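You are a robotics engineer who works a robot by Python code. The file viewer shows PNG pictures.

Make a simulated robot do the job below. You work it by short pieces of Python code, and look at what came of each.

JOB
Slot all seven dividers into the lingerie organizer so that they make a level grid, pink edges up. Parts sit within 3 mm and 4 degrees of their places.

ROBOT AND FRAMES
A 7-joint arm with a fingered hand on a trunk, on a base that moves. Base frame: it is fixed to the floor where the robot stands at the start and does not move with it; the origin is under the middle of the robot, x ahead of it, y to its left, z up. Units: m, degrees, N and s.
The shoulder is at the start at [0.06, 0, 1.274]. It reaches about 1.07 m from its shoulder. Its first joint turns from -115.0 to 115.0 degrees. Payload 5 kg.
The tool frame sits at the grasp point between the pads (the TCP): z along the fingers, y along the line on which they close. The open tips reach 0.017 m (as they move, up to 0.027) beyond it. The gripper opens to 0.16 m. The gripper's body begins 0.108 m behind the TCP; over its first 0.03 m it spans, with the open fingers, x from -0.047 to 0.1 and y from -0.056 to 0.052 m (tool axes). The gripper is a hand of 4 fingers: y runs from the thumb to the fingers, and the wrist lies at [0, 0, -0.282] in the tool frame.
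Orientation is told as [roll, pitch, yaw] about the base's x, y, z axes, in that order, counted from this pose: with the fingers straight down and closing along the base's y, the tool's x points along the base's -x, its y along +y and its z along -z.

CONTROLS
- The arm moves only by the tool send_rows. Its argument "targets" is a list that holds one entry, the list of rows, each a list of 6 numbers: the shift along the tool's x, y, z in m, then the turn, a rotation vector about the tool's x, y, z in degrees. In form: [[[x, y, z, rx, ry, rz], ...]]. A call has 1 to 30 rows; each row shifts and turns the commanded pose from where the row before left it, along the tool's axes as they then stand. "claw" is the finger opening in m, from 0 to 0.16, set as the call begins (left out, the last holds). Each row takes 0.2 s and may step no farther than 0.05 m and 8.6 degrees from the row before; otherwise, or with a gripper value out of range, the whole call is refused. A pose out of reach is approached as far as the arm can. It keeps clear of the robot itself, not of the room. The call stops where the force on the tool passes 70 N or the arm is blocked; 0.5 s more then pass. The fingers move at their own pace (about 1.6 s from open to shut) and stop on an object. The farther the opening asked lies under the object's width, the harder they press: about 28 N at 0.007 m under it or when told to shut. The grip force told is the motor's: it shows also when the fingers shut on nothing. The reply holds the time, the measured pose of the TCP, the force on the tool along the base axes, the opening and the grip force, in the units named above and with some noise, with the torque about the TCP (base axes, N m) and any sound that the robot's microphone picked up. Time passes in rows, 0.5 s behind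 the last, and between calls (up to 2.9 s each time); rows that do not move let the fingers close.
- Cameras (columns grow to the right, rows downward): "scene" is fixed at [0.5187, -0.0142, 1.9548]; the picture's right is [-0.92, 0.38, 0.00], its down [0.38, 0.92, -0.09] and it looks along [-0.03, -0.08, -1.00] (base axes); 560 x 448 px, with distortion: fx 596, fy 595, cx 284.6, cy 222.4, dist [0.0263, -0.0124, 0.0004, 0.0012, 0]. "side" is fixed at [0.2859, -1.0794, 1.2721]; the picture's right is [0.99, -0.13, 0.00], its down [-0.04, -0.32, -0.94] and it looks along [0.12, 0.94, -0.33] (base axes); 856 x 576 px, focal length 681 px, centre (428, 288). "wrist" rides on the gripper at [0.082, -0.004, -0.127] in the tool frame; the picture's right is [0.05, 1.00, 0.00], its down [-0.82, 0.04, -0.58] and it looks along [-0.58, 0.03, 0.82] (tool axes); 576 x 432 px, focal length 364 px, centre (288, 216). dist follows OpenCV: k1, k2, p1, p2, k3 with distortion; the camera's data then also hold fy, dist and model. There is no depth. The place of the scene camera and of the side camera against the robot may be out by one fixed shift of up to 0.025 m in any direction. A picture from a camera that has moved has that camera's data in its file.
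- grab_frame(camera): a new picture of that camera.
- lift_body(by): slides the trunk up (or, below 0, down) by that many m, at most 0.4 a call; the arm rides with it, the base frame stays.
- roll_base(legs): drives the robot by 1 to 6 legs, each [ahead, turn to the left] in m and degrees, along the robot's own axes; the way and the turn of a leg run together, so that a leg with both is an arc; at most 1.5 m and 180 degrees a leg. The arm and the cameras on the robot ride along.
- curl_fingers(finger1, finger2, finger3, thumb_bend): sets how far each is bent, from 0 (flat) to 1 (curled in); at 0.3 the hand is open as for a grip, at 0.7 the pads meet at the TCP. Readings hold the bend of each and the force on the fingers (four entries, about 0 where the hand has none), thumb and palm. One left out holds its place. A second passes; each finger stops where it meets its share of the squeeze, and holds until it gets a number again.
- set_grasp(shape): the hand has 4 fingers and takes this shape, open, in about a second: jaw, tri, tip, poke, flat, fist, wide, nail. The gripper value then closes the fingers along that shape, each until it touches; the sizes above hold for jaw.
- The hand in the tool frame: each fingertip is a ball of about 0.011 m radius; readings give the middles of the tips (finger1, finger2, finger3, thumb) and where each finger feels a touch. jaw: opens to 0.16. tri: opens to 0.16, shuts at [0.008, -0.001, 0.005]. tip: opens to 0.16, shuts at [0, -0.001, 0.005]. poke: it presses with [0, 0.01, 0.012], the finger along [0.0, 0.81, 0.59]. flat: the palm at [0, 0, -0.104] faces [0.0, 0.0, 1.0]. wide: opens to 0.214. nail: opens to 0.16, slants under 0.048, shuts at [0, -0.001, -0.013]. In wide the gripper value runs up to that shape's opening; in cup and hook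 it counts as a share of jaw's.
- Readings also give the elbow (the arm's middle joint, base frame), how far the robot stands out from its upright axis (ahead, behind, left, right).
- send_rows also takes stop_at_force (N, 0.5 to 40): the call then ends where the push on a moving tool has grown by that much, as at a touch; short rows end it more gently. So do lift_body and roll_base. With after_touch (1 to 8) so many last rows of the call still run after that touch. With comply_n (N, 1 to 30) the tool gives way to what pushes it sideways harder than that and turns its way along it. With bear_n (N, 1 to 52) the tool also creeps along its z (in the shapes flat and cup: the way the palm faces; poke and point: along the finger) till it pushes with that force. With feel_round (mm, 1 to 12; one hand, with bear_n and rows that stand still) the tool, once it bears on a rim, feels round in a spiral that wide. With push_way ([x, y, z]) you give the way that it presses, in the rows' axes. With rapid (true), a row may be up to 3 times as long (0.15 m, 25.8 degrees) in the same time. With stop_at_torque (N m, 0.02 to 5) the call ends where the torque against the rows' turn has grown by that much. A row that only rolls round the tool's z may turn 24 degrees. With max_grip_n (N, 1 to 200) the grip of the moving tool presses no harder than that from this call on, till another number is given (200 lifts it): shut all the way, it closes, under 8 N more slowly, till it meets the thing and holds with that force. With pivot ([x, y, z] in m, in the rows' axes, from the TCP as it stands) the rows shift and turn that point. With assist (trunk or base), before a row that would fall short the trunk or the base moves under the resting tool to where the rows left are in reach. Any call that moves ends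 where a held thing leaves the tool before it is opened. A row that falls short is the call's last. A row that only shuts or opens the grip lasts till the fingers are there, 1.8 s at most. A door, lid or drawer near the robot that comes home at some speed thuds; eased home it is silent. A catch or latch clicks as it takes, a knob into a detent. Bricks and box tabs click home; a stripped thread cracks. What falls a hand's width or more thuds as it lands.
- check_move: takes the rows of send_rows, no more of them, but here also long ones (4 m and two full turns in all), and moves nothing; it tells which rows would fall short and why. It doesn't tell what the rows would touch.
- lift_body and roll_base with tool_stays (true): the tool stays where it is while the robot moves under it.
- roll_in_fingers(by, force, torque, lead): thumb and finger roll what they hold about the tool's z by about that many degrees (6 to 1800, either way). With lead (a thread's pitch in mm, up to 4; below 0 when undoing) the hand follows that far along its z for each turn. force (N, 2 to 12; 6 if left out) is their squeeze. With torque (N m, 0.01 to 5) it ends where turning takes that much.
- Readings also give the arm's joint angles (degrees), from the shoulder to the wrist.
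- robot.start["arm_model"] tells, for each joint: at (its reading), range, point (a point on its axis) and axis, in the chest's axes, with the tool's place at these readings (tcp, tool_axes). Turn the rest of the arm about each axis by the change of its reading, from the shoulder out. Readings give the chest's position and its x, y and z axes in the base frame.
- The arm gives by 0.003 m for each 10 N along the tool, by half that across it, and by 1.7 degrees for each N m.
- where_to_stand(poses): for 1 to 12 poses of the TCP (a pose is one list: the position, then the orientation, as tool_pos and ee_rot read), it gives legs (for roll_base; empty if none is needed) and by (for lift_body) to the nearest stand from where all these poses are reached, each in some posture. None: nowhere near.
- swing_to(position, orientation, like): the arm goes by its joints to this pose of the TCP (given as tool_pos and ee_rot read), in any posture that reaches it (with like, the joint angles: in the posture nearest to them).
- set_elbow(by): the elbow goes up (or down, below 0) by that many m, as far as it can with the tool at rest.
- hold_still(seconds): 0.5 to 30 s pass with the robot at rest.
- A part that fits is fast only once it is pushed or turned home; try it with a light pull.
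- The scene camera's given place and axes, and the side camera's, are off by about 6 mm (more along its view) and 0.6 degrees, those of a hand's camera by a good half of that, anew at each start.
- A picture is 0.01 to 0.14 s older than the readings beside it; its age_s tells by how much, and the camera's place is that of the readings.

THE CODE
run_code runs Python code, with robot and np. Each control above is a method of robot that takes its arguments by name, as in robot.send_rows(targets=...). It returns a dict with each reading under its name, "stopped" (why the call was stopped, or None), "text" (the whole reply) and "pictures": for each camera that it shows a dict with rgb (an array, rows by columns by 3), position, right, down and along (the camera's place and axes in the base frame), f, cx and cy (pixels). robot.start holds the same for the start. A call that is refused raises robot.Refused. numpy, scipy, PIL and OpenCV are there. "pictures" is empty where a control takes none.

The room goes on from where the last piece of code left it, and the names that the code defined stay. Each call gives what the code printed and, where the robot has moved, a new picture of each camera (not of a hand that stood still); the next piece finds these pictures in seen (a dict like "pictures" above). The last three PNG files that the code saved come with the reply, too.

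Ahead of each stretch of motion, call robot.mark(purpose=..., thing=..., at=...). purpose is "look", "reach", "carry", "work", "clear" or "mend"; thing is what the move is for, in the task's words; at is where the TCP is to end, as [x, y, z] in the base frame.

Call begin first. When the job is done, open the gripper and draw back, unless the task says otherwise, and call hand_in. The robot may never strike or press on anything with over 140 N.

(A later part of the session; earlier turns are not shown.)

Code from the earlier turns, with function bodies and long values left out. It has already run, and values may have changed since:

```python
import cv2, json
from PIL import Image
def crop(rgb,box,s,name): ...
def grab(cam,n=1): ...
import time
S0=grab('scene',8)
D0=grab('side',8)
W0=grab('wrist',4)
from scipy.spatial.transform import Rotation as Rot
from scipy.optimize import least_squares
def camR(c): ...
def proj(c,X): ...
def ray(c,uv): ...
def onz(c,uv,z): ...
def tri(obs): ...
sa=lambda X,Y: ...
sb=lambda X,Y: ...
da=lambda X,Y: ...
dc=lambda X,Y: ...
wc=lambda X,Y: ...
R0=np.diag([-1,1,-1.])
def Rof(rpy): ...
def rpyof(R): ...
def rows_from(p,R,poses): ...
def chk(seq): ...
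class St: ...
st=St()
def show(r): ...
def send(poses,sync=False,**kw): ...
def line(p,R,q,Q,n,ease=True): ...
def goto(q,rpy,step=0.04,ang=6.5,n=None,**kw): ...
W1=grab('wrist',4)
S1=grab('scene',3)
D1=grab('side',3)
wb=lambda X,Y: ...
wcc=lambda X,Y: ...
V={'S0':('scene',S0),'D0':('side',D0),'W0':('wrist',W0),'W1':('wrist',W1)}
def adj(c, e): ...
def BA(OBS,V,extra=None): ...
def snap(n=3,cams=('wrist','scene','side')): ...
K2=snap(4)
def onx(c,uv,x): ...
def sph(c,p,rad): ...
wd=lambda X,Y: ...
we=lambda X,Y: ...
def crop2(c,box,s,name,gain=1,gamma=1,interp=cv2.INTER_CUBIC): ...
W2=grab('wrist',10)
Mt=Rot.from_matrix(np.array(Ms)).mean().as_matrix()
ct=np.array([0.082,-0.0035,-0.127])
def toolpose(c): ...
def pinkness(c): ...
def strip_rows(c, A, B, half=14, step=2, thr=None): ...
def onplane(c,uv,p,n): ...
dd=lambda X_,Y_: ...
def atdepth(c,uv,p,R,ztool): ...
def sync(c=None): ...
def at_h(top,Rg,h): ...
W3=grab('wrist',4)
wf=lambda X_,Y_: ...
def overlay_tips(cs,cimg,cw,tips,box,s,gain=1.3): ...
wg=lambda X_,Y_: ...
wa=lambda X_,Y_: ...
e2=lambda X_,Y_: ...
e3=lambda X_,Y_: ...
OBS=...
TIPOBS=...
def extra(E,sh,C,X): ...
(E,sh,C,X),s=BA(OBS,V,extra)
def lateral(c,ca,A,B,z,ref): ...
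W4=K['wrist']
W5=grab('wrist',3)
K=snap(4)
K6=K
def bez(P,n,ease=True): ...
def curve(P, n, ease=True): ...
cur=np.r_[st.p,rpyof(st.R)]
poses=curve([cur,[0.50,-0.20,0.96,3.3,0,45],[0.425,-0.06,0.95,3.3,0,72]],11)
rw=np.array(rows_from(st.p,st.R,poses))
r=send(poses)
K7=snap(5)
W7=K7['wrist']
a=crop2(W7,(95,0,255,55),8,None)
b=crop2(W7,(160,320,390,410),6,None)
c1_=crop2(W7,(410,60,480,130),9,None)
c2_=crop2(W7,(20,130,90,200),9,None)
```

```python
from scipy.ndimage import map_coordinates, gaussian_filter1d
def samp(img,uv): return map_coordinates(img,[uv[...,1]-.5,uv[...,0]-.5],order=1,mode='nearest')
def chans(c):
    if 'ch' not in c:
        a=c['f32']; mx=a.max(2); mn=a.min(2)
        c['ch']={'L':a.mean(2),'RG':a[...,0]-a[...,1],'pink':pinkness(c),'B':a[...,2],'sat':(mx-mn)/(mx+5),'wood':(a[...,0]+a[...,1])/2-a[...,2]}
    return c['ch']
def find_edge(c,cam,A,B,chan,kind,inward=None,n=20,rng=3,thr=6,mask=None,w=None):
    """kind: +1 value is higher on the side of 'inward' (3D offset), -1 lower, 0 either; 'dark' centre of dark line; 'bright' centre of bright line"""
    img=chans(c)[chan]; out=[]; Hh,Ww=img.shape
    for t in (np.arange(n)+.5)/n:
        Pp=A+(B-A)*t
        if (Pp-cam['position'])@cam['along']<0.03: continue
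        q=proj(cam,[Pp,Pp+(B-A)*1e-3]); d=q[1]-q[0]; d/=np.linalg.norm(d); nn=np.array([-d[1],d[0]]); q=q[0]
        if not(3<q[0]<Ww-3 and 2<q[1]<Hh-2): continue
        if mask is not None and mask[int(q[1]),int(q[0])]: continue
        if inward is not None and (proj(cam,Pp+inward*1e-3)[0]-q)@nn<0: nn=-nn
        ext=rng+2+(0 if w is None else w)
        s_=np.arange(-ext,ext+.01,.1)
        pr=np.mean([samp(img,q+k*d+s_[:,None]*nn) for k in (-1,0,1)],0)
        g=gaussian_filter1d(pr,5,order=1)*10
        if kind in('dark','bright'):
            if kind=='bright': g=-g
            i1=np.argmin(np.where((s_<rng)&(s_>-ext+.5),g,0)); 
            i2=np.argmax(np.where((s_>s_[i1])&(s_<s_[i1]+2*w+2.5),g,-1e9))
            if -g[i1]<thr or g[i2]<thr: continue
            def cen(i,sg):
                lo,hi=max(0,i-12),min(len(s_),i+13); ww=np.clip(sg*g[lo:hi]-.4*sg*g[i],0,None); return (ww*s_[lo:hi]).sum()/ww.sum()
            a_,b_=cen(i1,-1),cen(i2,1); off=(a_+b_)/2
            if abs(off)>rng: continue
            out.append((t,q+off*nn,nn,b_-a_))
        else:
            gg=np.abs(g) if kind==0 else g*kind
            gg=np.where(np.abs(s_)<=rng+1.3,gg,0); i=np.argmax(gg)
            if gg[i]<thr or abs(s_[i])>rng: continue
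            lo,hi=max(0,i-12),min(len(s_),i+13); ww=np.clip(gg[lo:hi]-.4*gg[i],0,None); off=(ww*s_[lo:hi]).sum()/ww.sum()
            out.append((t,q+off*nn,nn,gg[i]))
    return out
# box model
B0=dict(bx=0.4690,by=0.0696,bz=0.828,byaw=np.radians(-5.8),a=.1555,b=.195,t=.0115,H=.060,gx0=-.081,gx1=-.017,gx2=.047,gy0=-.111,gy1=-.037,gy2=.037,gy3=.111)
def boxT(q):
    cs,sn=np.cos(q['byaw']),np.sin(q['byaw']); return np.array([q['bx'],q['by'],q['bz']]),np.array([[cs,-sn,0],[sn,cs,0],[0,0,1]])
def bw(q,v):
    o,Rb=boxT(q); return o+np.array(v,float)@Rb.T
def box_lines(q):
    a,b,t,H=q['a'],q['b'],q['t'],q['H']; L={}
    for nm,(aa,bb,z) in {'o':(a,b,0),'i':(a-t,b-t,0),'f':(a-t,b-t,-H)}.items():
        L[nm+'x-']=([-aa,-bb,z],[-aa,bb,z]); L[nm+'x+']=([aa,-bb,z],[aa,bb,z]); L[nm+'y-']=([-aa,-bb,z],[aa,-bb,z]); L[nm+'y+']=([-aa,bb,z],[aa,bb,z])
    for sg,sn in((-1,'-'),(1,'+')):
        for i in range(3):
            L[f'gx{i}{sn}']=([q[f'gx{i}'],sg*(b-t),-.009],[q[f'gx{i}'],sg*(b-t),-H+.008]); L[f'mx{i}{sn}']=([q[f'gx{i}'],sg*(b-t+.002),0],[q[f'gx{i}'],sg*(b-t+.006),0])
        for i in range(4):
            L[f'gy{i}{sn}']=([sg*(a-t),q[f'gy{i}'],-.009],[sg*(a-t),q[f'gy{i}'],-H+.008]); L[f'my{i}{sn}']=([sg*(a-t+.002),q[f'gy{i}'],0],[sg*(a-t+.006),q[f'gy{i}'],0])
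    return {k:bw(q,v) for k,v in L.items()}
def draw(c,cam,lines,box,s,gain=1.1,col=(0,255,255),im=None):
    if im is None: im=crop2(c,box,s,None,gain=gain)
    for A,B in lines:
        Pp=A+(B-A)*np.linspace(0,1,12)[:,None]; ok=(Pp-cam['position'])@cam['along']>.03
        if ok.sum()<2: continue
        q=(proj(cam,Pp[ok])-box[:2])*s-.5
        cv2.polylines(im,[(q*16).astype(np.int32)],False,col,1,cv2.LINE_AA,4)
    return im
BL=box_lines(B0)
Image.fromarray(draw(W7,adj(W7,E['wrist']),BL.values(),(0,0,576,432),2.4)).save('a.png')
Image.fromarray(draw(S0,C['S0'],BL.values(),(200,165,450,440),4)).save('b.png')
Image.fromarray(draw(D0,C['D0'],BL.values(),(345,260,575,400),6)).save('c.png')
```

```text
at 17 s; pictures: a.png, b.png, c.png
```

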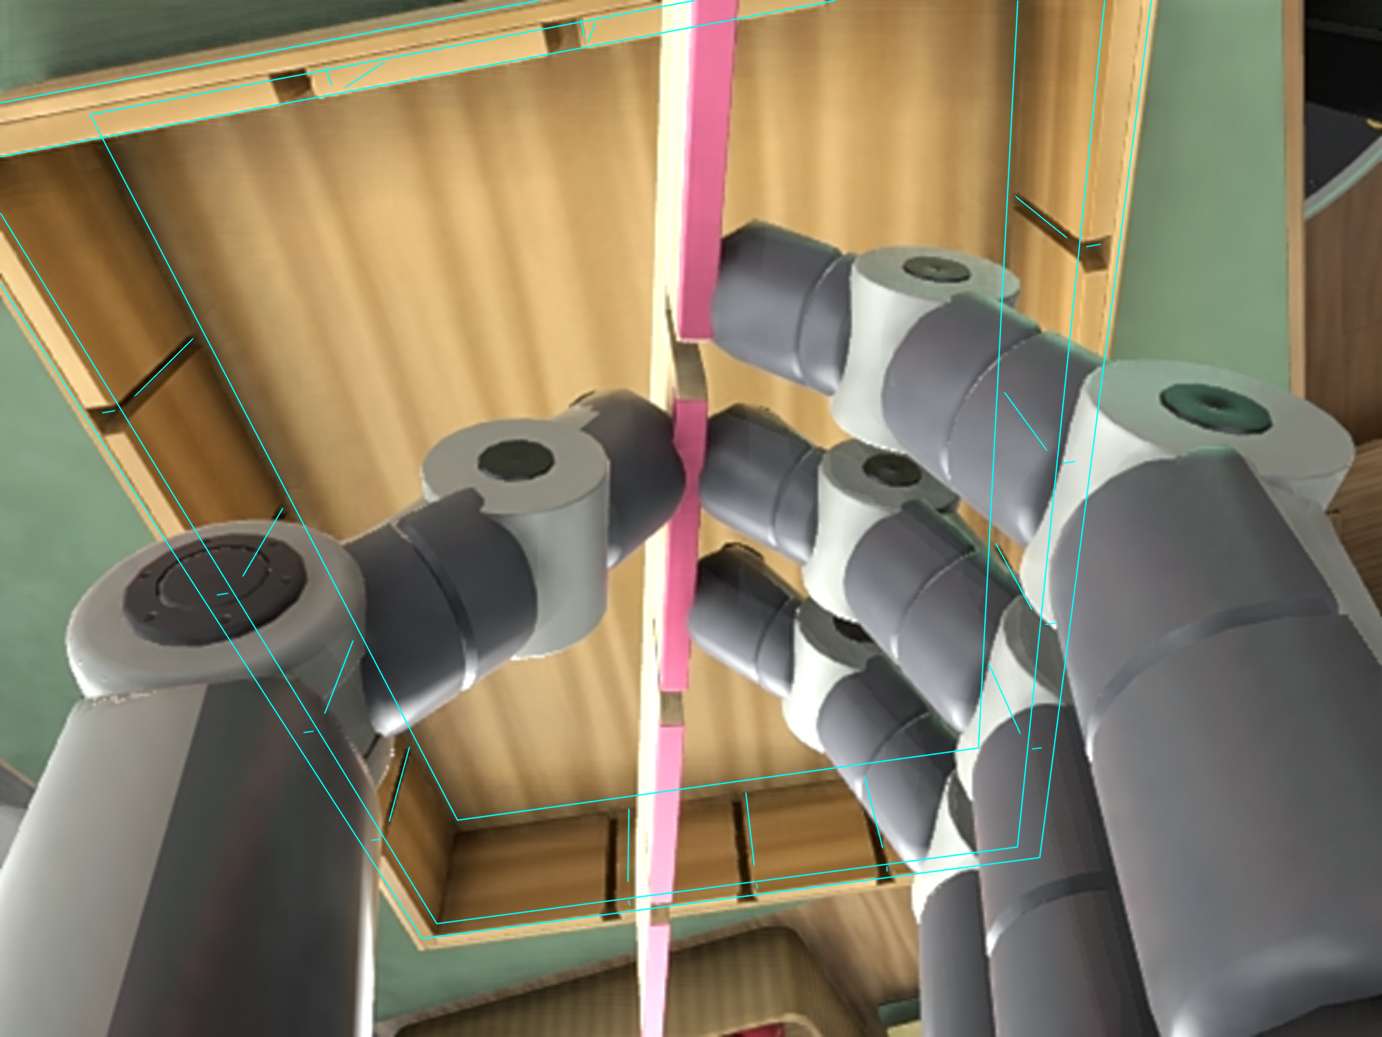

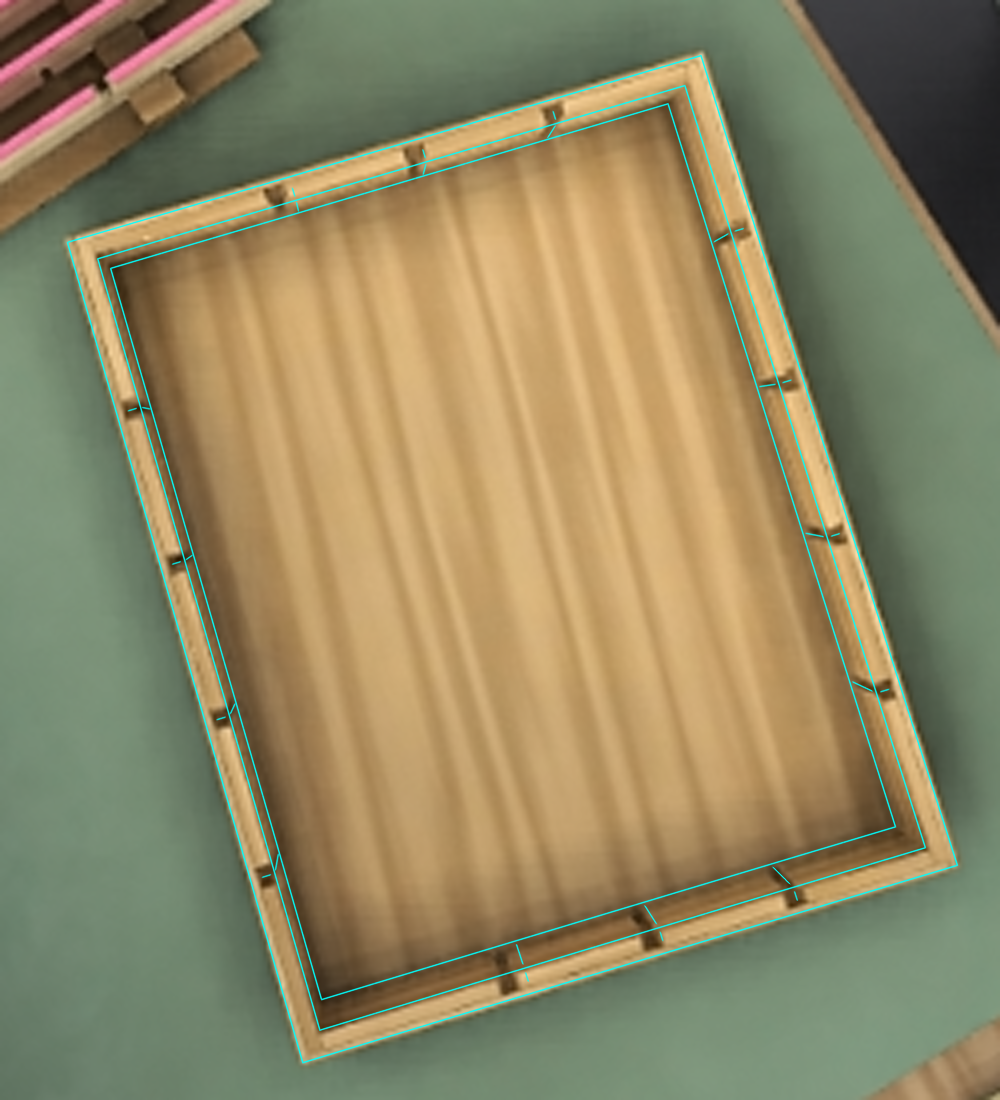

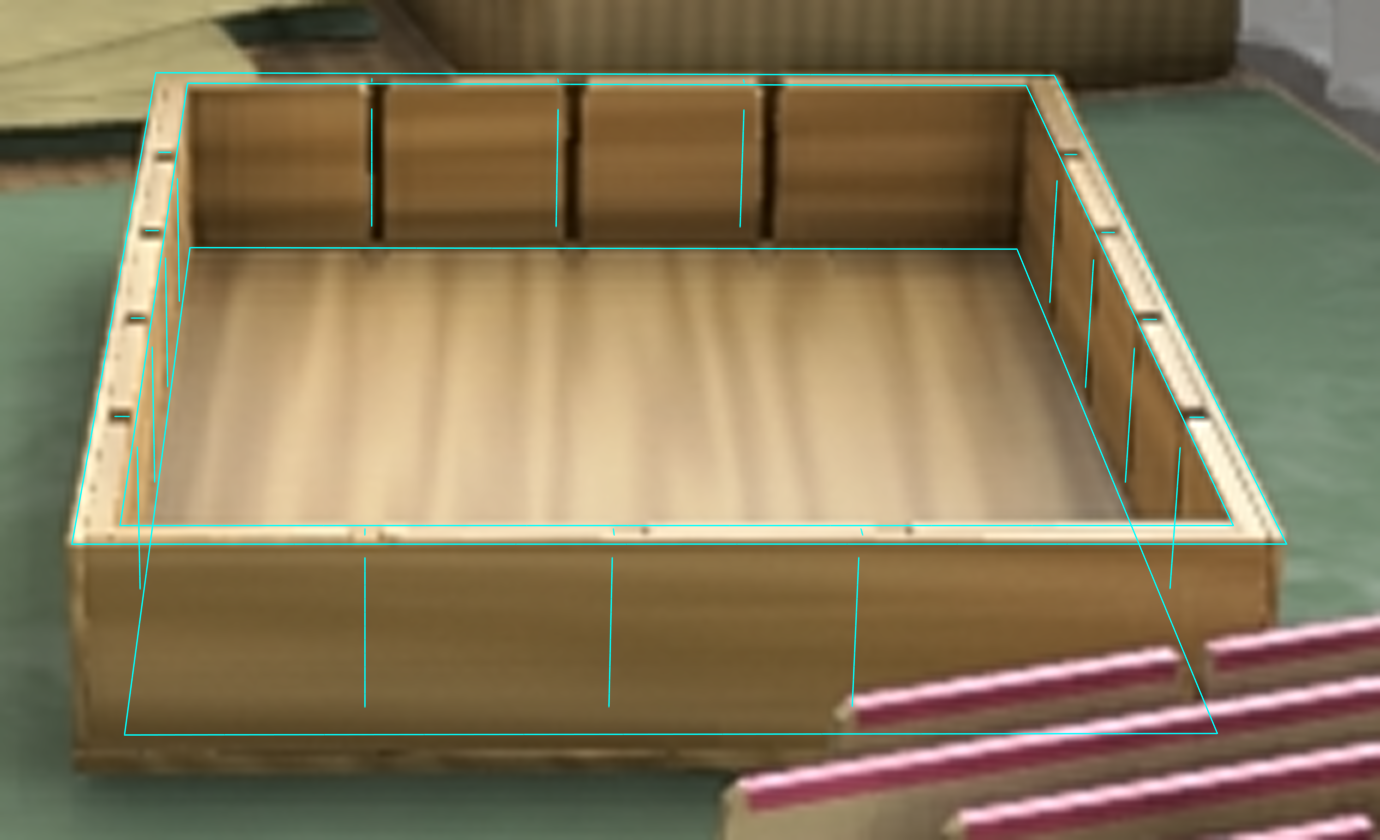

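```python
Q={}; PRI={}
def setp(n,v,sig=None,mean=None):
    Q[n]=float(v)
    if sig: PRI[n]=(float(v if mean is None else mean),sig)
def vec(q,n,k=6): return np.array([q[f'{n}{i}'] for i in range(k)])
for t,(s1,s2) in {'wrist':(.004,.008),'scene':(.005,.008),'side':(.005,.008)}.items():
    for i in range(6): setp(f'E{t}{i}',E[t][i],s1 if i<3 else s2,0)
for i in range(3): setp(f'sh{i}',sh[i],.015,0)
for k,v in B0.items(): setp(k,v)
Q.update(gx0=-.080,gx1=-.0125,gx2=.055,H=.059,by=.071)
VW={}  # view -> (type, picture, shot)
SH={}  # shot -> wrist picture with the reported pose
def addshot(name,wrist,scene=None,side=None):
    SH[name]=wrist
    for i in range(6): setp(f'n{name}_{i}',0,.0006 if i<3 else .0017)
    VW['W'+name]=('wrist',wrist,name)
    if scene is not None: VW['S'+name]=('scene',scene,name)
    if side is not None: VW['D'+name]=('side',side,name)
def tool_of(q,shot):
    c=SH[shot]
    if '_tp' not in c: c['_tp']=toolpose(c)
    p,R=c['_tp']; e=vec(q,f'n{shot}_'); return p+e[:3],Rot.from_rotvec(e[3:]).as_matrix()@R
def cam_of(q,v):
    t,c,shot=VW[v]; d={k:c[k] for k in('f','cx','cy','fy','dist','position','right','down','along') if k in c}
    if t=='wrist':
        p,R=tool_of(q,shot); d['position']=p+R@ct; d['right'],d['down'],d['along']=Mt@R.T
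        return adj(d,vec(q,'Ewrist'))
    d=adj(d,vec(q,'E'+t)); d['position']=d['position']+vec(q,'sh',3); return d
addshot('0',W0,S0,D0); addshot('1',W1,S1,D1); addshot('2',W2,K2['scene'],K2['side']); addshot('3',W3,None,V['D3'][1]); addshot('6',K6['wrist'],K6['scene'],K6['side']); addshot('7',W7,K7['scene'],K7['side'])
setp('Ll',.1865);setp('Ls',.1465);setp('pw',.0027,.0002);setp('Hd',.060,.001);setp('mw',.005,.001);setp('sp',.074,.001)
setp('rx',.6347);setp('ry',-.2787);setp('rz',.8319);setp('ryaw',np.radians(12.05));setp('rp',.030)
for i in range(1,8): setp(f'rl{i}',0,.0003); setp(f'ra{i}',0,.0005)
LONG={1,3,6}
def div_lines(q,i,flip=1):
    # divider frame: x along (away from the robot as racked), y across, z up from the top edge
    L=q['Ll'] if i in LONG else q['Ls']; w=q['pw']; H=q['Hd']; m=q['mw']; D={}
    tops={3:[k*q['sp'] for k in(-1.5,-.5,.5,1.5)],2:[q['gx1'],q['gx2']],5:[q['gx1'],q['gx2']],4:[-q['gx2'],-q['gx1']],7:[-q['gx2'],-q['gx1']]}.get(i,[])
    for sg,sn in((-1,'-'),(1,'+')):
        D['t'+sn]=([-L,sg*w,0],[L,sg*w,0]); D['p'+sn]=([-L,sg*w,-.006],[L,sg*w,-.006]); D['b'+sn]=([-L+.004,sg*.0025,-H],[L-.004,sg*.0025,-H])
        D['e'+sn]=([sg*L,-.0012,0],[sg*L,.0012,0])
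        for k,x in enumerate(tops): D[f's{k}{sn}']=([x+sg*m,-.0012,0],[x+sg*m,.0012,0])
    D['c']=([-L,0,0],[L,0,0])
    return {k:np.array(v,float) for k,v in D.items()}
def rack_T(q,i):
    Rr=Rot.from_euler('z',q['ryaw']).as_matrix(); return np.array([q['rx'],q['ry'],q['rz']])+Rr@[q[f'ra{i}'],(i-4)*q['rp']+q[f'rl{i}'],0],Rr
def held_T(q,g,shot):
    p,R=tool_of(q,shot); e=vec(q,g+'_'); Rd=R@R0
    return p+Rd@e[:3],Rd@Rot.from_rotvec(e[3:]).as_matrix()
def free_T(q,g):
    e=vec(q,g+'_'); return e[:3],Rot.from_euler('xyz',e[3:]).as_matrix()
def obj_lines(q,o,shot=None):
    if o[0]=='box':
        if len(o)>1:
            q=dict(q)
            for k in('bx','by','byaw'): q[k]=q[k]+q[k+o[1]]
        return box_lines(q)
    if o[0]=='rack': p,R=rack_T(q,o[1])
    elif o[0]=='held': p,R=held_T(q,o[2],shot)
    elif o[0]=='free': p,R=free_T(q,o[2])
    return {k:p+v@R.T for k,v in div_lines(q,o[1]).items()}
SPEC={}  # (view,obj) -> list of edge specs
def measure(key):
    v,o=key; cam=cam_of(Q,v); c=VW[v][1]; Ls=obj_lines(Q,o,VW[v][2]); out=[]
    for sp in SPEC[key]:
        nm,chan,kind=sp[:3]; kw=dict(sp[3]) if len(sp)>3 else {}
        sig=kw.pop('sig',.3); tr=kw.pop('tr',(0,1)); A,B=Ls[nm]; okf=kw.pop('ok',None)
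        if 'inward' in kw and callable(kw['inward']): kw['inward']=kw['inward'](Ls)
        kw.setdefault('mask',c.get('mask'))
        res=find_edge(c,cam,A+(B-A)*tr[0],A+(B-A)*tr[1],chan,kind,**kw)
        if okf: res=[x for x in res if okf(c,x)]
        infl=np.sqrt(max(1,len(res)/6))
        out+=[(nm,tr[0]+t*(tr[1]-tr[0]),uv,nn,sig*infl,w_) for t,uv,nn,w_ in res]
    return out
MEAS={}; PTS=[]
def resid(q,keys,pts=True,split=False):
    cams={}; out={}
    for key in keys:
        v,o=key; M=MEAS[key]
        if not M: continue
        if v not in cams: cams[v]=cam_of(q,v)
        Ls=obj_lines(q,o,VW[v][2])
        Pp=np.array([Ls[m[0]][0]+(Ls[m[0]][1]-Ls[m[0]][0])*m[1] for m in M])
        out[key]=((proj(cams[v],Pp)-np.array([m[2] for m in M]))*np.array([m[3] for m in M])).sum(1)/np.array([m[4] for m in M])
    if pts:
        for j,(v,fn,uv,sg) in enumerate(PTS):
            if v not in cams: cams[v]=cam_of(q,v)
            out[j]=(proj(cams[v],fn(q))[0]-uv)/sg
    return out if split else np.concatenate(list(out.values()))
def solve(keys,free,pts=True,iters=2,verbose=True,remeasure=None):
    for it in range(iters):
        for k in (keys if remeasure is None else remeasure): MEAS[k]=measure(k)
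        fp=[n for n in free if n in PRI]
        def f(x):
            q=dict(Q); q.update(zip(free,x))
            r=resid(q,keys,pts); r=np.sign(r)*np.sqrt(4*np.log1p(r*r/4))
            return np.r_[r,[(q[n]-PRI[n][0])/PRI[n][1] for n in fp]]
        s=least_squares(f,[Q[n] for n in free],x_scale=1e-3,max_nfev=15,xtol=1e-6,ftol=1e-5)
        Q.update(zip(free,s.x))
    sd=dict(zip(free,np.sqrt(np.diag(np.linalg.pinv(s.jac.T@s.jac)))))
    if verbose:
        for k,r in resid(Q,keys,False,True).items():
            px=r*np.array([m[4] for m in MEAS[k]]); print(k,len(r),'med|px|',round(np.median(np.abs(px)),2),'out',(np.abs(px)>1).sum())
    return sd
def mkmask(c,extra=()):
    a=c['f32']; ch=chans(c)
    m=((ch['sat']<.24)&~((a[...,1]>a[...,0]+12)&(a[...,1]>a[...,2]+8))).astype(np.uint8)
    m=cv2.morphologyEx(m,cv2.MORPH_OPEN,np.ones((3,3),np.uint8)); m=cv2.dilate(m,np.ones((9,9),np.uint8))
    for poly in extra: cv2.fillPoly(m,[np.array(poly,np.int32)],1)
    return m>0
HAND=[[(0,330),(25,285),(25,235),(90,212),(130,222),(170,200),(172,180),(235,160),(270,158),(292,185),(292,215),(258,240),(250,275),(215,280),(165,312),(162,432),(0,432)],
      [(292,95),(315,86),(360,98),(425,103),(430,130),(470,146),(560,155),(576,200),(576,432),(377,432),(376,365),(342,320),(322,295),(284,262),(286,170),(325,164),(292,140)]]
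def handmask():
    m=np.zeros((432,576),np.uint8)
    for poly in HAND: cv2.fillPoly(m,[np.array(poly,np.int32)],1)
    return cv2.dilate(m,np.ones((5,5),np.uint8))>0
HM=handmask(); DM=np.zeros_like(HM); DM[:, 260:314]=True
W7['mask']=HM|DM
def inw(a,b): return lambda Ls:(Ls[b].mean(0)-Ls[a].mean(0))/np.linalg.norm(Ls[b].mean(0)-Ls[a].mean(0))
opp={'x-':'x+','x+':'x-','y-':'y+','y+':'y-'}
def outer(s,**k): return ('o'+s,'RG',1,dict(dict(inward=inw('o'+s,'o'+opp[s]),n=30,thr=8),**k))
def inner(s,**k): return ('i'+s,'L',-1,dict(dict(inward=inw('o'+s,'o'+opp[s]),n=30,thr=8,tr=(.03,.97)),**k))
def groove(nm,**k): return (nm,'L','dark',dict(dict(n=6,thr=5,w=2.5),**k))
SPEC[('S0',('box',))]=[outer(s,sig=.2,rng=2) for s in opp]+[groove(f'mx{i}{s}',n=1,w=2.5,rng=2,sig=.4) for i in range(3) for s in '+-']+[groove(f'my{i}{s}',n=1,w=2.5,rng=2,sig=.4) for i in range(4) for s in '+-']
SPEC[('D0',('box',))]=[outer('x-',tr=(0,.7),rng=2),outer('x+',tr=(0,.9),rng=2),inner('y+',rng=2),('oy-','L',1,dict(inward=np.array([0,1.,0]),n=20,rng=2)),('iy-','L',-1,dict(inward=np.array([0,1.,0]),n=20,rng=2,sig=.5))]+[groove(f'gx{i}+',w=1.7,sig=.25) for i in range(3)]
SPEC[('W7',('box',))]=[outer('x-',n=60,rng=5),outer('x+',n=60,rng=5),outer('y+',n=40,rng=4,tr=(.25,.95)),inner('y+',n=40,rng=4),inner('x+',n=60,rng=4),inner('y-',n=40,rng=4)]+[groove(f'gx{i}+',rng=4) for i in range(3)]+[groove('gy0-',rng=4,w=3),groove('gy0+',rng=4,w=3),groove('gy3+',rng=4,w=2),groove('mx1-',n=2,rng=5,w=8),groove('mx2-',n=2,rng=5,w=8)]
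# rack dividers: pink ends as points, hand as points
def rackpt(i,x): return lambda q:(lambda T:T[0]+T[1]@[x(q),0,0])(rack_T(q,i))
for v,n,uv,sg in OBS:
    if n[0].isdigit() and n[1] in 'ab':
        i=int(n[0]); sgn=1 if n[1]=='b' else -1
        PTS.append((v,rackpt(i,lambda q,i=i,sgn=sgn:sgn*(q['Ll'] if i in LONG else q['Ls'])),uv,sg))
    elif n[:2]=='3s':
        k=int(n[2])-1; PTS.append((v,rackpt(3,lambda q,k=k:(k//2-.5)*q['sp']+(1 if k%2 else -1)*q['mw']),uv,sg))
    elif n[0]=='h':
        key='cap'+n[1]+('t' if n[2]=='t' else 'f')
        if key+'0' not in Q:
            for j,x in enumerate([.0138,-.028,-.018] if n[2]=='t' else [.012,.033,-.012]): setp(f'{key}{j}',x,.004)
        PTS.append((v,lambda q,key=key,n=n:(lambda T:T[0]+T[1]@(vec(q,key,3)+[.03*(n[2:]=='f1'),0,0]))(tool_of(q,n[1])),uv,sg))
for v,cw,t,uv,sg in TIPOBS:
    PTS.append((v,lambda q,v=v,t=t:(lambda T:T[0]+T[1]@np.array(t))(tool_of(q,v[1])),np.array(uv),sg*1.3))
t0=time.time()
keys=list(SPEC); free=[n for n in Q if not n.startswith('n6') and n not in('pw','Hd','H')]
sd=solve(keys,free,iters=3); print(time.time()-t0)
def pr(names,sd=None): print({n:(round(Q[n]*1e3,2),round(sd.get(n,0)*1e3,2)) if sd else round(Q[n]*1e3,2) for n in names})
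pr([n for n in free if n[0]!='n'],sd)
for s_ in SH: print(s_,vec(Q,f'n{s_}_')*1e3)
print(np.degrees(Q['byaw']),np.degrees(Q['ryaw']))
Image.fromarray(draw(W7,cam_of(Q,'W7'),box_lines(Q).values(),(0,0,576,432),2.4)).save('a.png')
```

```text
('S0', ('box',)) 134 med|px| 0.06 out 0
('D0', ('box',)) 144 med|px| 0.12 out 1
('W7', ('box',)) 143 med|px| 0.09 out 5
41.67375898361206
{'Ewrist0': (np.float64(0.29), np.float64(0.43)), 'Ewrist1': (np.float64(0.41), np.float64(0.41)), 'Ewrist2': (np.float64(5.18), np.float64(0.66)), 'Ewrist3': (np.float64(-3.29), np.float64(1.19)), 'Ewrist4': (np.float64(1.66), np.float64(1.49)), 'Ewrist5': (np.float64(7.7), np.float64(1.56)), 'Escene0': (np.float64(-3.43), np.float64(3.93)), 'Escene1': (np.float64(0.79), np.float64(3.97)), 'Escene2': (np.float64(-0.06), np.float64(3.55)), 'Escene3': (np.float64(0.68), np.float64(3.29)), 'Escene4': (np.float64(2.72), np.float64(2.8)), 'Escene5': (np.float64(2.27), np.float64(1.61)), 'Eside0': (np.float64(-4.03), np.float64(3.9)), 'Eside1': (np.float64(1.01), np.float64(3.58)), 'Eside2': (np.float64(1.72), np.float64(3.83)), 'Eside3': (np.float64(-5.83), np.float64(0.82)), 'Eside4': (np.float64(-3.2), np.float64(1.56)), 'Eside5': (np.float64(6.06), np.float64(1.01)), 'sh0': (np.float64(-3.36), np.float64(3.85)), 'sh1': (np.float64(10.82), np.float64(3.89)), 'sh2': (np.float64(-13.82), np.float64(3.59)), 'bx': (np.float64(468.32), np.float64(0.66)), 'by': (np.float64(69.04), np.float64(0.88)), 'bz': (np.float64(831.98), np.float64(0.7)), 'byaw': (np.float64(-105.2), np.float64(1.61)), 'a': (np.float64(155.79), np.float64(0.27)), 'b': (np.float64(195.64), np.float64(0.37)), 't': (np.float64(10.82), np.float64(0.13)), 'gx0': (np.float64(-79.5), np.float64(0.28)), 'gx1': (np.float64(-11.9), np.float64(0.18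)), 'gx2': (np.float64(56.1), np.float64(0.16)), 'gy0': (np.float64(-110.96), np.float64(0.25)), 'gy1': (np.float64(-36.37), np.float64(0.56)), 'gy2': (np.float64(37.45), np.float64(0.54)), 'gy3': (np.float64(110.81), np.float64(0.47)), 'Ll': (np.float64(185.77), np.float64(0.32)), 'Ls': (np.float64(145.93), np.float64(0.26)), 'mw': (np.float64(4.89), np.float64(0.1)), 'sp': (np.float64(74.16), np.float64(0.2)), 'rx': (np.float64(633.07), np.float64(0.64)), 'ry': (np.float64(-278.71), np.float64(0.61)), 'rz': (np.float64(832.25), np.float64(0.72)), 'ryaw': (np.float64(208.45), np.float64(1.59)), 'rp': (np.float64(29.97), np.float64(0.09)), 'rl1': (np.float64(-0.01), np.float64(0.24)), 'ra1': (np.float64(-0.11), np.float64(0.28)), 'rl2': (np.float64(-0.0), np.float64(0.21)), 'ra2': (np.float64(0.12), np.float64(0.28)), 'rl3': (np.float64(-0.04), np.float64(0.17)), 'ra3': (np.float64(0.01), np.float64(0.24)), 'rl4': (np.float64(0.06), np.float64(0.19)), 'ra4': (np.float64(-0.05), np.float64(0.27)), 'rl5': (np.float64(0.09), np.float64(0.2)), 'ra5': (np.float64(-0.04), np.float64(0.28)), 'rl6': (np.float64(-0.09), np.float64(0.22)), 'ra6': (np.float64(-0.04), np.float64(0.28)), 'rl7': (np.float64(0.0), np.float64(0.25)), 'ra7': (np.float64(0.11), np.float64(0.3)), 'cap2f0': (np.float64(11.74), np.float64(0.51)), 'cap2f1': (np.float64(33.61), np.float64(0.46)), 'cap2f2': (np.float64(-12.13), np.float64(0.8)), 'cap2t0': (np.float64(14.11), np.float64(0.6)), 'cap2t1': (np.float64(-28.79), np.float64(0.43)), 'cap2t2': (np.float64(-18.72), np.float64(0.79)), 'cap3f0': (np.float64(12.1), np.float64(0.52)), 'cap3f1': (np.float64(32.63), np.float64(0.46)), 'cap3f2': (np.float64(-13.18), np.float64(0.85)), 'cap3t0': (np.float64(14.08), np.float64(0.63)), 'cap3t1': (np.float64(-27.25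), np.float64(0.43)), 'cap3t2': (np.float64(-18.74), np.float64(0.84))}
0 [ 0.0062 -0.036  -0.2581  0.5521 -1.0152  0.5774]
1 [ 0.7586  0.1561  0.929   0.0674  1.7963 -0.9223]
2 [-0.225   0.1783 -1.0048  0.5071  0.4445 -0.3492]
3 [-0.2591  0.1348  0.0501  0.2312 -2.0763  0.1851]
6 [0. 0. 0. 0. 0. 0.]
7 [-0.2753 -0.4505  0.3059 -1.5097 -1.153  -0.5402]
-6.027551952533336 11.943475504733268
at 17 s; pictures: a.png
```

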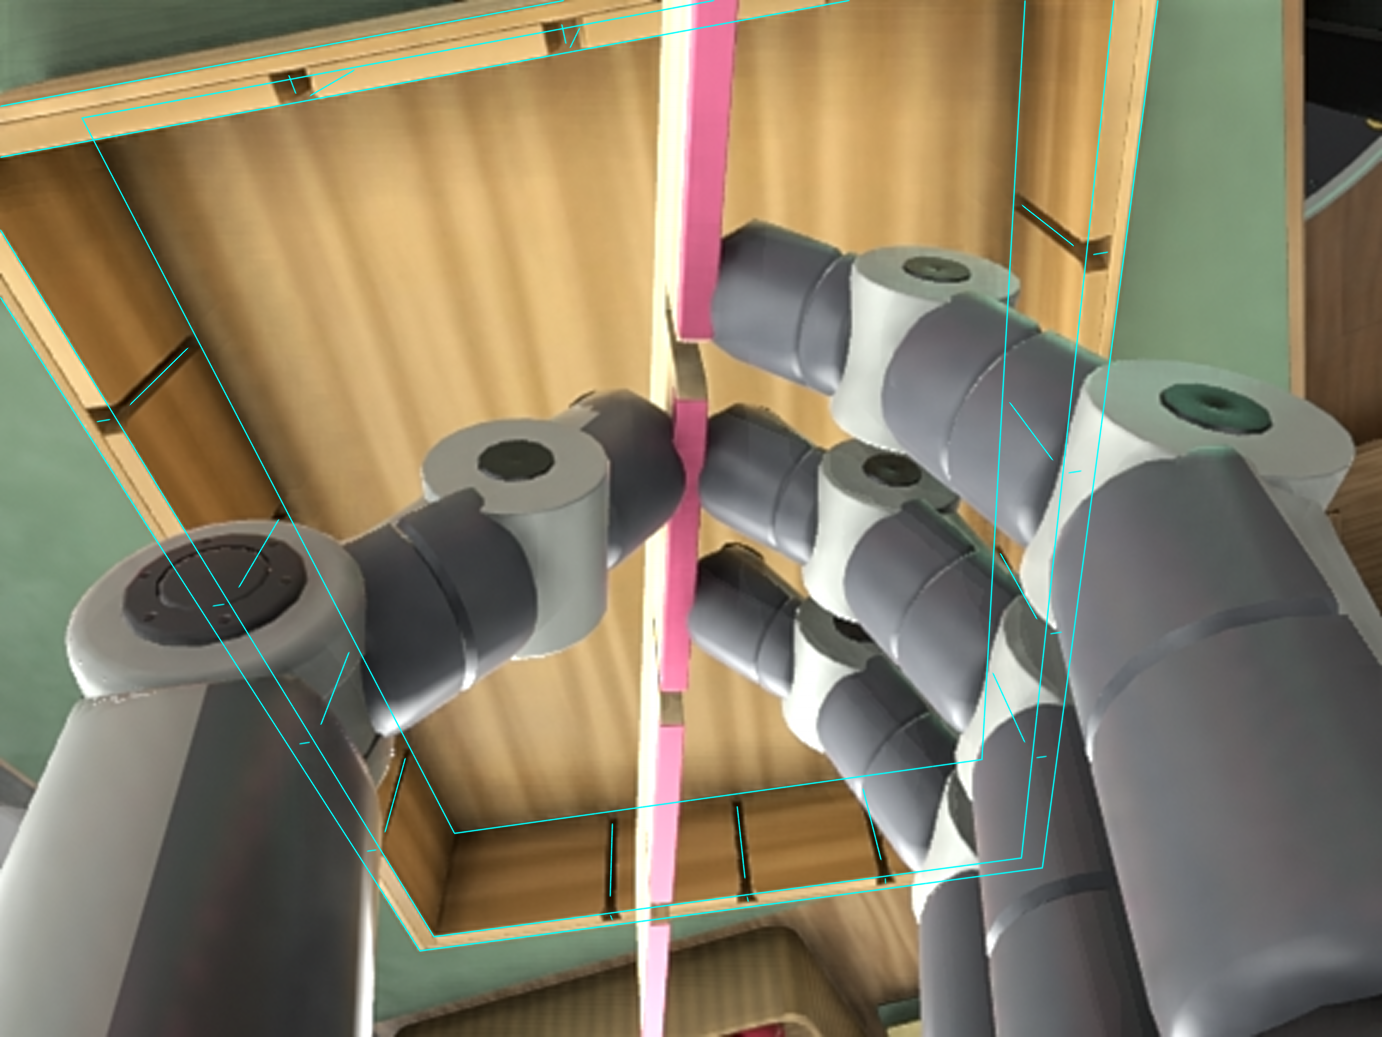

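```python
def pr(names,sd=None): print('; '.join(f"{n} {Q[n]*1e3:.2f}"+(f"±{sd.get(n,0)*1e3:.2f}" if sd else '') for n in names))
for i,v in enumerate([.0155,-.0005,.001,np.radians(-6),0,0]): setp(f'g3_{i}',v,[.005,.002,.004,.1,.02,.01][i])
o3=('held',3,'g3')
def view(v,objs,box,s,gain=1.1,only=None):
    im=None
    for o,col in zip(objs,[(0,255,255),(255,255,0),(0,255,0),(255,0,0)]*3):
        Ls=obj_lines(Q,o,VW[v][2]); Ls=[x for k,x in Ls.items() if k!='c' and (o[0]=='box' or only is None or k[0] in only)]
        im=draw(VW[v][1],cam_of(Q,v),Ls,box,s,gain,col,im)
    return im if objs else crop2(VW[v][1],box,s,None,gain=gain)
def save(name,*ims,vert=False):
    if vert:
        w=max(i.shape[1] for i in ims); ims=[np.pad(i,((0,4),(0,w-i.shape[1]),(0,0))) for i in ims]; Image.fromarray(np.vstack(ims)).save(name)
    else:
        h=max(i.shape[0] for i in ims); ims=[np.pad(i,((0,h-i.shape[0]),(0,4),(0,0))) for i in ims]; Image.fromarray(np.hstack(ims)).save(name)
save('a.png',view('D7',[],(395,215,485,350),7),view('D7',[o3],(395,215,485,350),7))
save('b.png',view('W6',[o3],(255,0,320,216),5),view('W6',[o3],(245,216,310,432),5),view('W7',[o3],(255,0,320,216),5),view('W7',[o3],(245,216,310,432),5))
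save('c.png',view('D6',[o3],(480,310,770,420),4.5),view('S7',[o3],(290,110,360,360),4.5).transpose(1,0,2),vert=True)
```

```text
at 17 s; pictures: a.png, b.png, c.png
```

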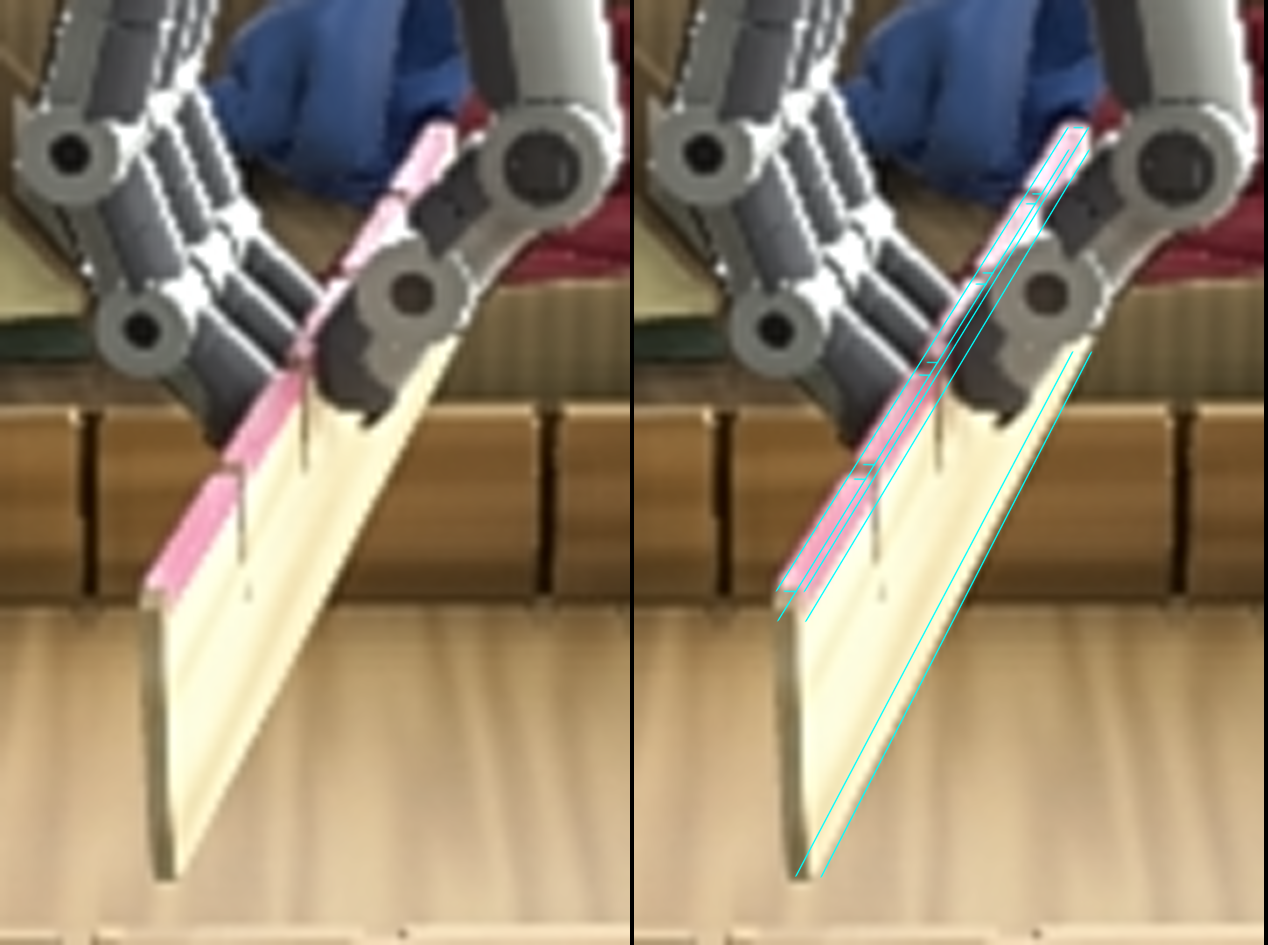

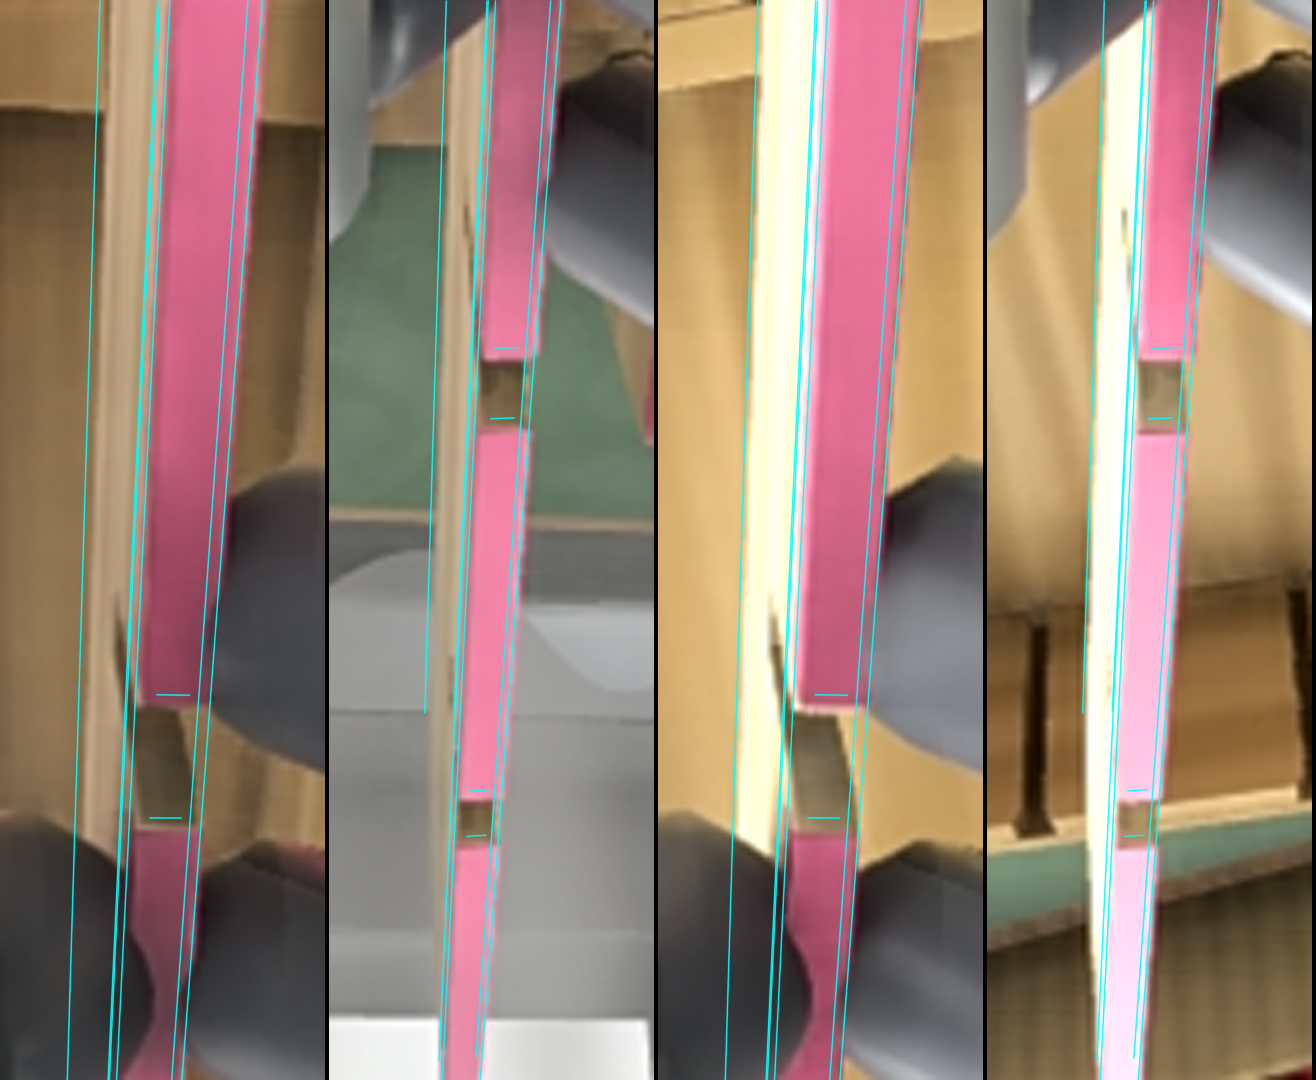

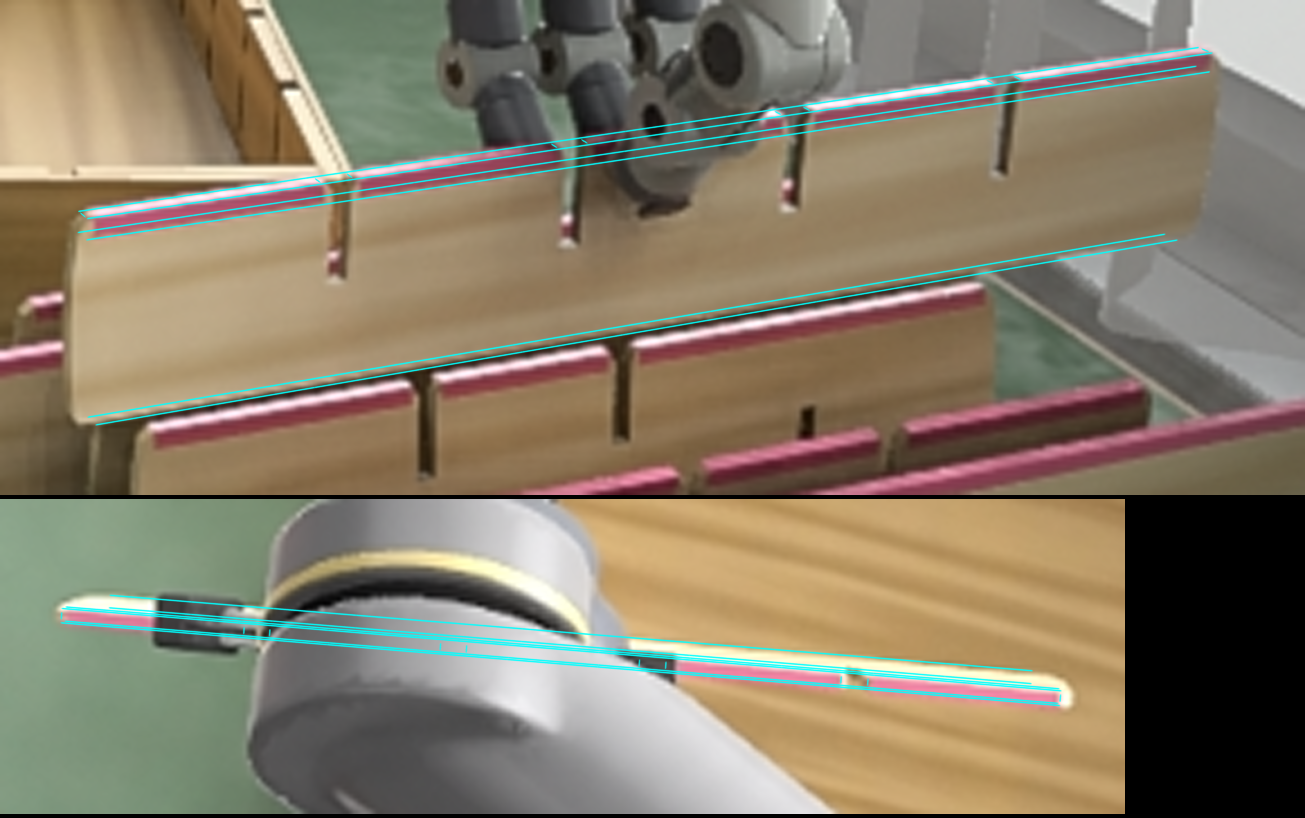

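```python
NOFING=np.zeros((432,576),bool); NOFING[100:145,292:]=True; NOFING[165:275,:]=True
NOTH=np.zeros((432,576),bool); NOTH[158:245,:]=True
def held_wrist_spec(i,left=True):
    S_=[('t+','pink',1,dict(inward=inw('t+','t-'),n=70,rng=3,thr=12,mask=NOFING,sig=.2)),('p-','pink',1,dict(inward=inw('t-','t+'),n=70,rng=3,thr=12,mask=NOTH,sig=.3))]
    if left: S_.append(('b-','B',0,dict(n=70,rng=2.5,thr=6,mask=NOTH,sig=.3)))
    Ls=div_lines(Q,i)
    for k in Ls:
        if k[0]=='s': S_.append((k,'pink',1 if k[-1]=='+' else -1,dict(inward=inw('e-','e+'),n=1,rng=3.5,thr=12,sig=.3,mask=np.zeros((432,576),bool))))
    S_.append(('e+','pink',-1,dict(inward=inw('e-','e+'),n=1,rng=3,thr=12,sig=.3,mask=np.zeros((432,576),bool))))
    return S_
up=np.array([0,0,1.])
SPEC[('W7',o3)]=held_wrist_spec(3); SPEC[('W6',o3)]=held_wrist_spec(3)
SPEC[('D7',o3)]=[('t+','pink',1,dict(inward=inw('t+','t-'),n=20,rng=2,tr=(0,.3))),('t+','pink',1,dict(inward=inw('t+','t-'),n=10,rng=2,tr=(.83,1))),('p-','pink',1,dict(inward=inw('t-','t+'),n=20,rng=2,tr=(0,.4))),('b-','L',1,dict(inward=up,n=20,rng=2,tr=(0,.9)))]
SPEC[('D6',o3)]=[('p-','pink',1,dict(inward=up,n=40,rng=2)),('b-','L',1,dict(inward=up,n=20,rng=2,tr=(0.05,.75)))]+[(k,'pink',1 if k[-1]=='+' else -1,dict(inward=inw('e-','e+'),n=1,rng=3,thr=8,sig=.6)) for k in('s0-','s0+','s3-','s3+')]
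SPEC[('S7',o3)]=[('c','pink','bright',dict(n=8,rng=2,w=1.5,tr=(0.01,.09))),('c','pink','bright',dict(n=16,rng=2,w=1.5,tr=(.65,.99)))]
keys=[k for k in SPEC if k[1]==o3]
free=[f'g3_{i}' for i in range(6)]+[f'n6_{i}' for i in range(6)]
sd=solve(keys,free,pts=False,iters=3); pr(free,sd); print(np.degrees(vec(Q,'g3_')[3:]))
save('b.png',view('W7',[o3],(255,0,320,216),4,only='tpbs'),view('W7',[o3],(245,216,310,432),4),view('D7',[o3],(405,225,475,345),7))
```

```text
('W7', ('held', 3, 'g3')) 114 med|px| 0.39 out 3
('W6', ('held', 3, 'g3')) 105 med|px| 0.38 out 5
('D7', ('held', 3, 'g3')) 69 med|px| 0.1 out 3
('D6', ('held', 3, 'g3')) 53 med|px| 0.08 out 2
('S7', ('held', 3, 'g3')) 24 med|px| 0.16 out 0
g3_0 15.96±0.12; g3_1 -0.19±0.03; g3_2 2.13±0.15; g3_3 -97.13±1.02; g3_4 2.05±1.00; g3_5 0.84±0.30; n6_0 -0.50±0.56; n6_1 -0.03±0.52; n6_2 -0.69±0.32; n6_3 0.39±1.65; n6_4 -0.95±1.26; n6_5 0.60±1.58
[-5.5652  0.1177  0.0479]
at 17 s; pictures: b.png
```

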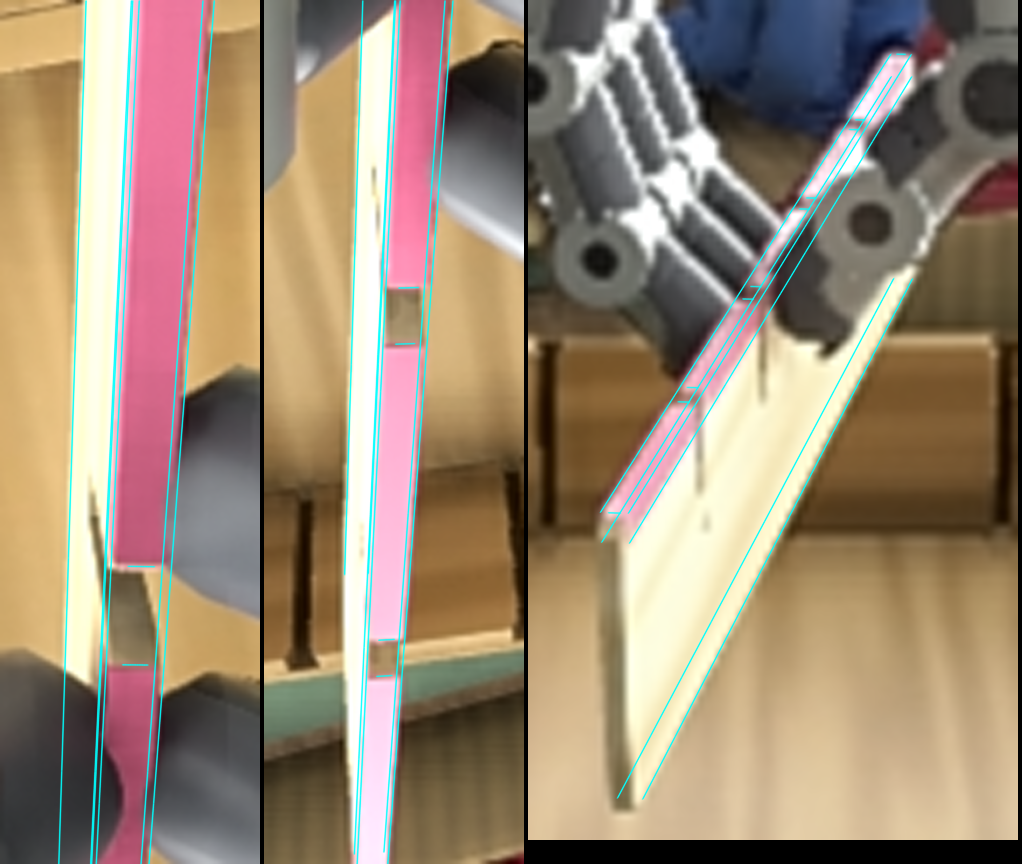

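```python
free=[f'g3_{i}' for i in range(6)]+[f'n6_{i}' for i in range(6)]+['pw']
sd=solve(keys,free,pts=False,iters=1); pr(free,sd)
def slotT(kind,k,q=None,rev=False):
    q=q or Q; o,Rb=boxT(q)
    if kind=='long': p=o+Rb@[q[f'gx{k}'],0,0]; a=90
    else: p=o+Rb@[0,q[f'gy{k}'],0]; a=0
    return p,Rb@Rot.from_euler('z',a+180*rev,degrees=True).as_matrix()
def tool_for(g,pd,Rd):
    e=vec(Q,g+'_'); Rh=Rd@Rot.from_rotvec(e[3:]).as_matrix().T
    return pd-Rh@e[:3],Rh@R0
def setsync(shot): st.p,st.R=tool_of(Q,shot)
ps,Rsl=slotT('long',0)
pt,Rt=tool_for('g3',ps+[0,0,.066],Rsl); print(pt,rpyof(Rt))
setsync('7'); cur=np.r_[st.p,rpyof(st.R)]; tg=np.r_[pt,rpyof(Rt)]
r=send(curve([cur,tg+[0,-.01,.025,0,0,0],tg],7)); show(r)
K8=snap(5); addshot('8',K8['wrist'],K8['scene'],K8['side']); print(tool_of(Q,'8')[0],rpyof(tool_of(Q,'8')[1]))
save('a.png',view('W8',[('box',),o3],(0,0,576,432),2.4,only='tb'))
save('b.png',view('D8',[],(385,235,435,365),8),view('D8',[('box',),o3],(385,235,435,365),8,only='tb'),view('W8',[],(245,330,315,432),8))
```

```text
('W7', ('held', 3, 'g3')) 114 med|px| 0.27 out 1
('W6', ('held', 3, 'g3')) 105 med|px| 0.16 out 2
('D7', ('held', 3, 'g3')) 69 med|px| 0.12 out 3
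('D6', ('held', 3, 'g3')) 53 med|px| 0.09 out 2
('S7', ('held', 3, 'g3')) 24 med|px| 0.14 out 0
g3_0 15.89±0.12; g3_1 -0.14±0.03; g3_2 2.20±0.15; g3_3 -98.42±1.02; g3_4 2.14±1.00; g3_5 0.90±0.28; n6_0 -0.50±0.56; n6_1 -0.04±0.52; n6_2 -0.80±0.32; n6_3 0.53±1.65; n6_4 -0.89±1.26; n6_5 0.58±1.58; pw 2.51±0.03
[0.3872 0.0616 0.8958] [ 5.6391 -0.1196 83.9147]
{'stopped': None, 'time_s': 18.4, 'tool_pos': [0.3871, 0.0618, 0.8968], 'ee_rot': [5.4, -0.6, 83.9], 'wrist_force': [0.3, 0.7, -0.5], 'moment': [-0.03, -0.01, -0.02], 'gripper_width': 0.0006, 'finger_force': 27.7}
[0.387  0.0624 0.8971] [ 5.6041 -0.5364 83.9789]
at 18 s; pictures: scene, wrist, side, a.png, b.png
```

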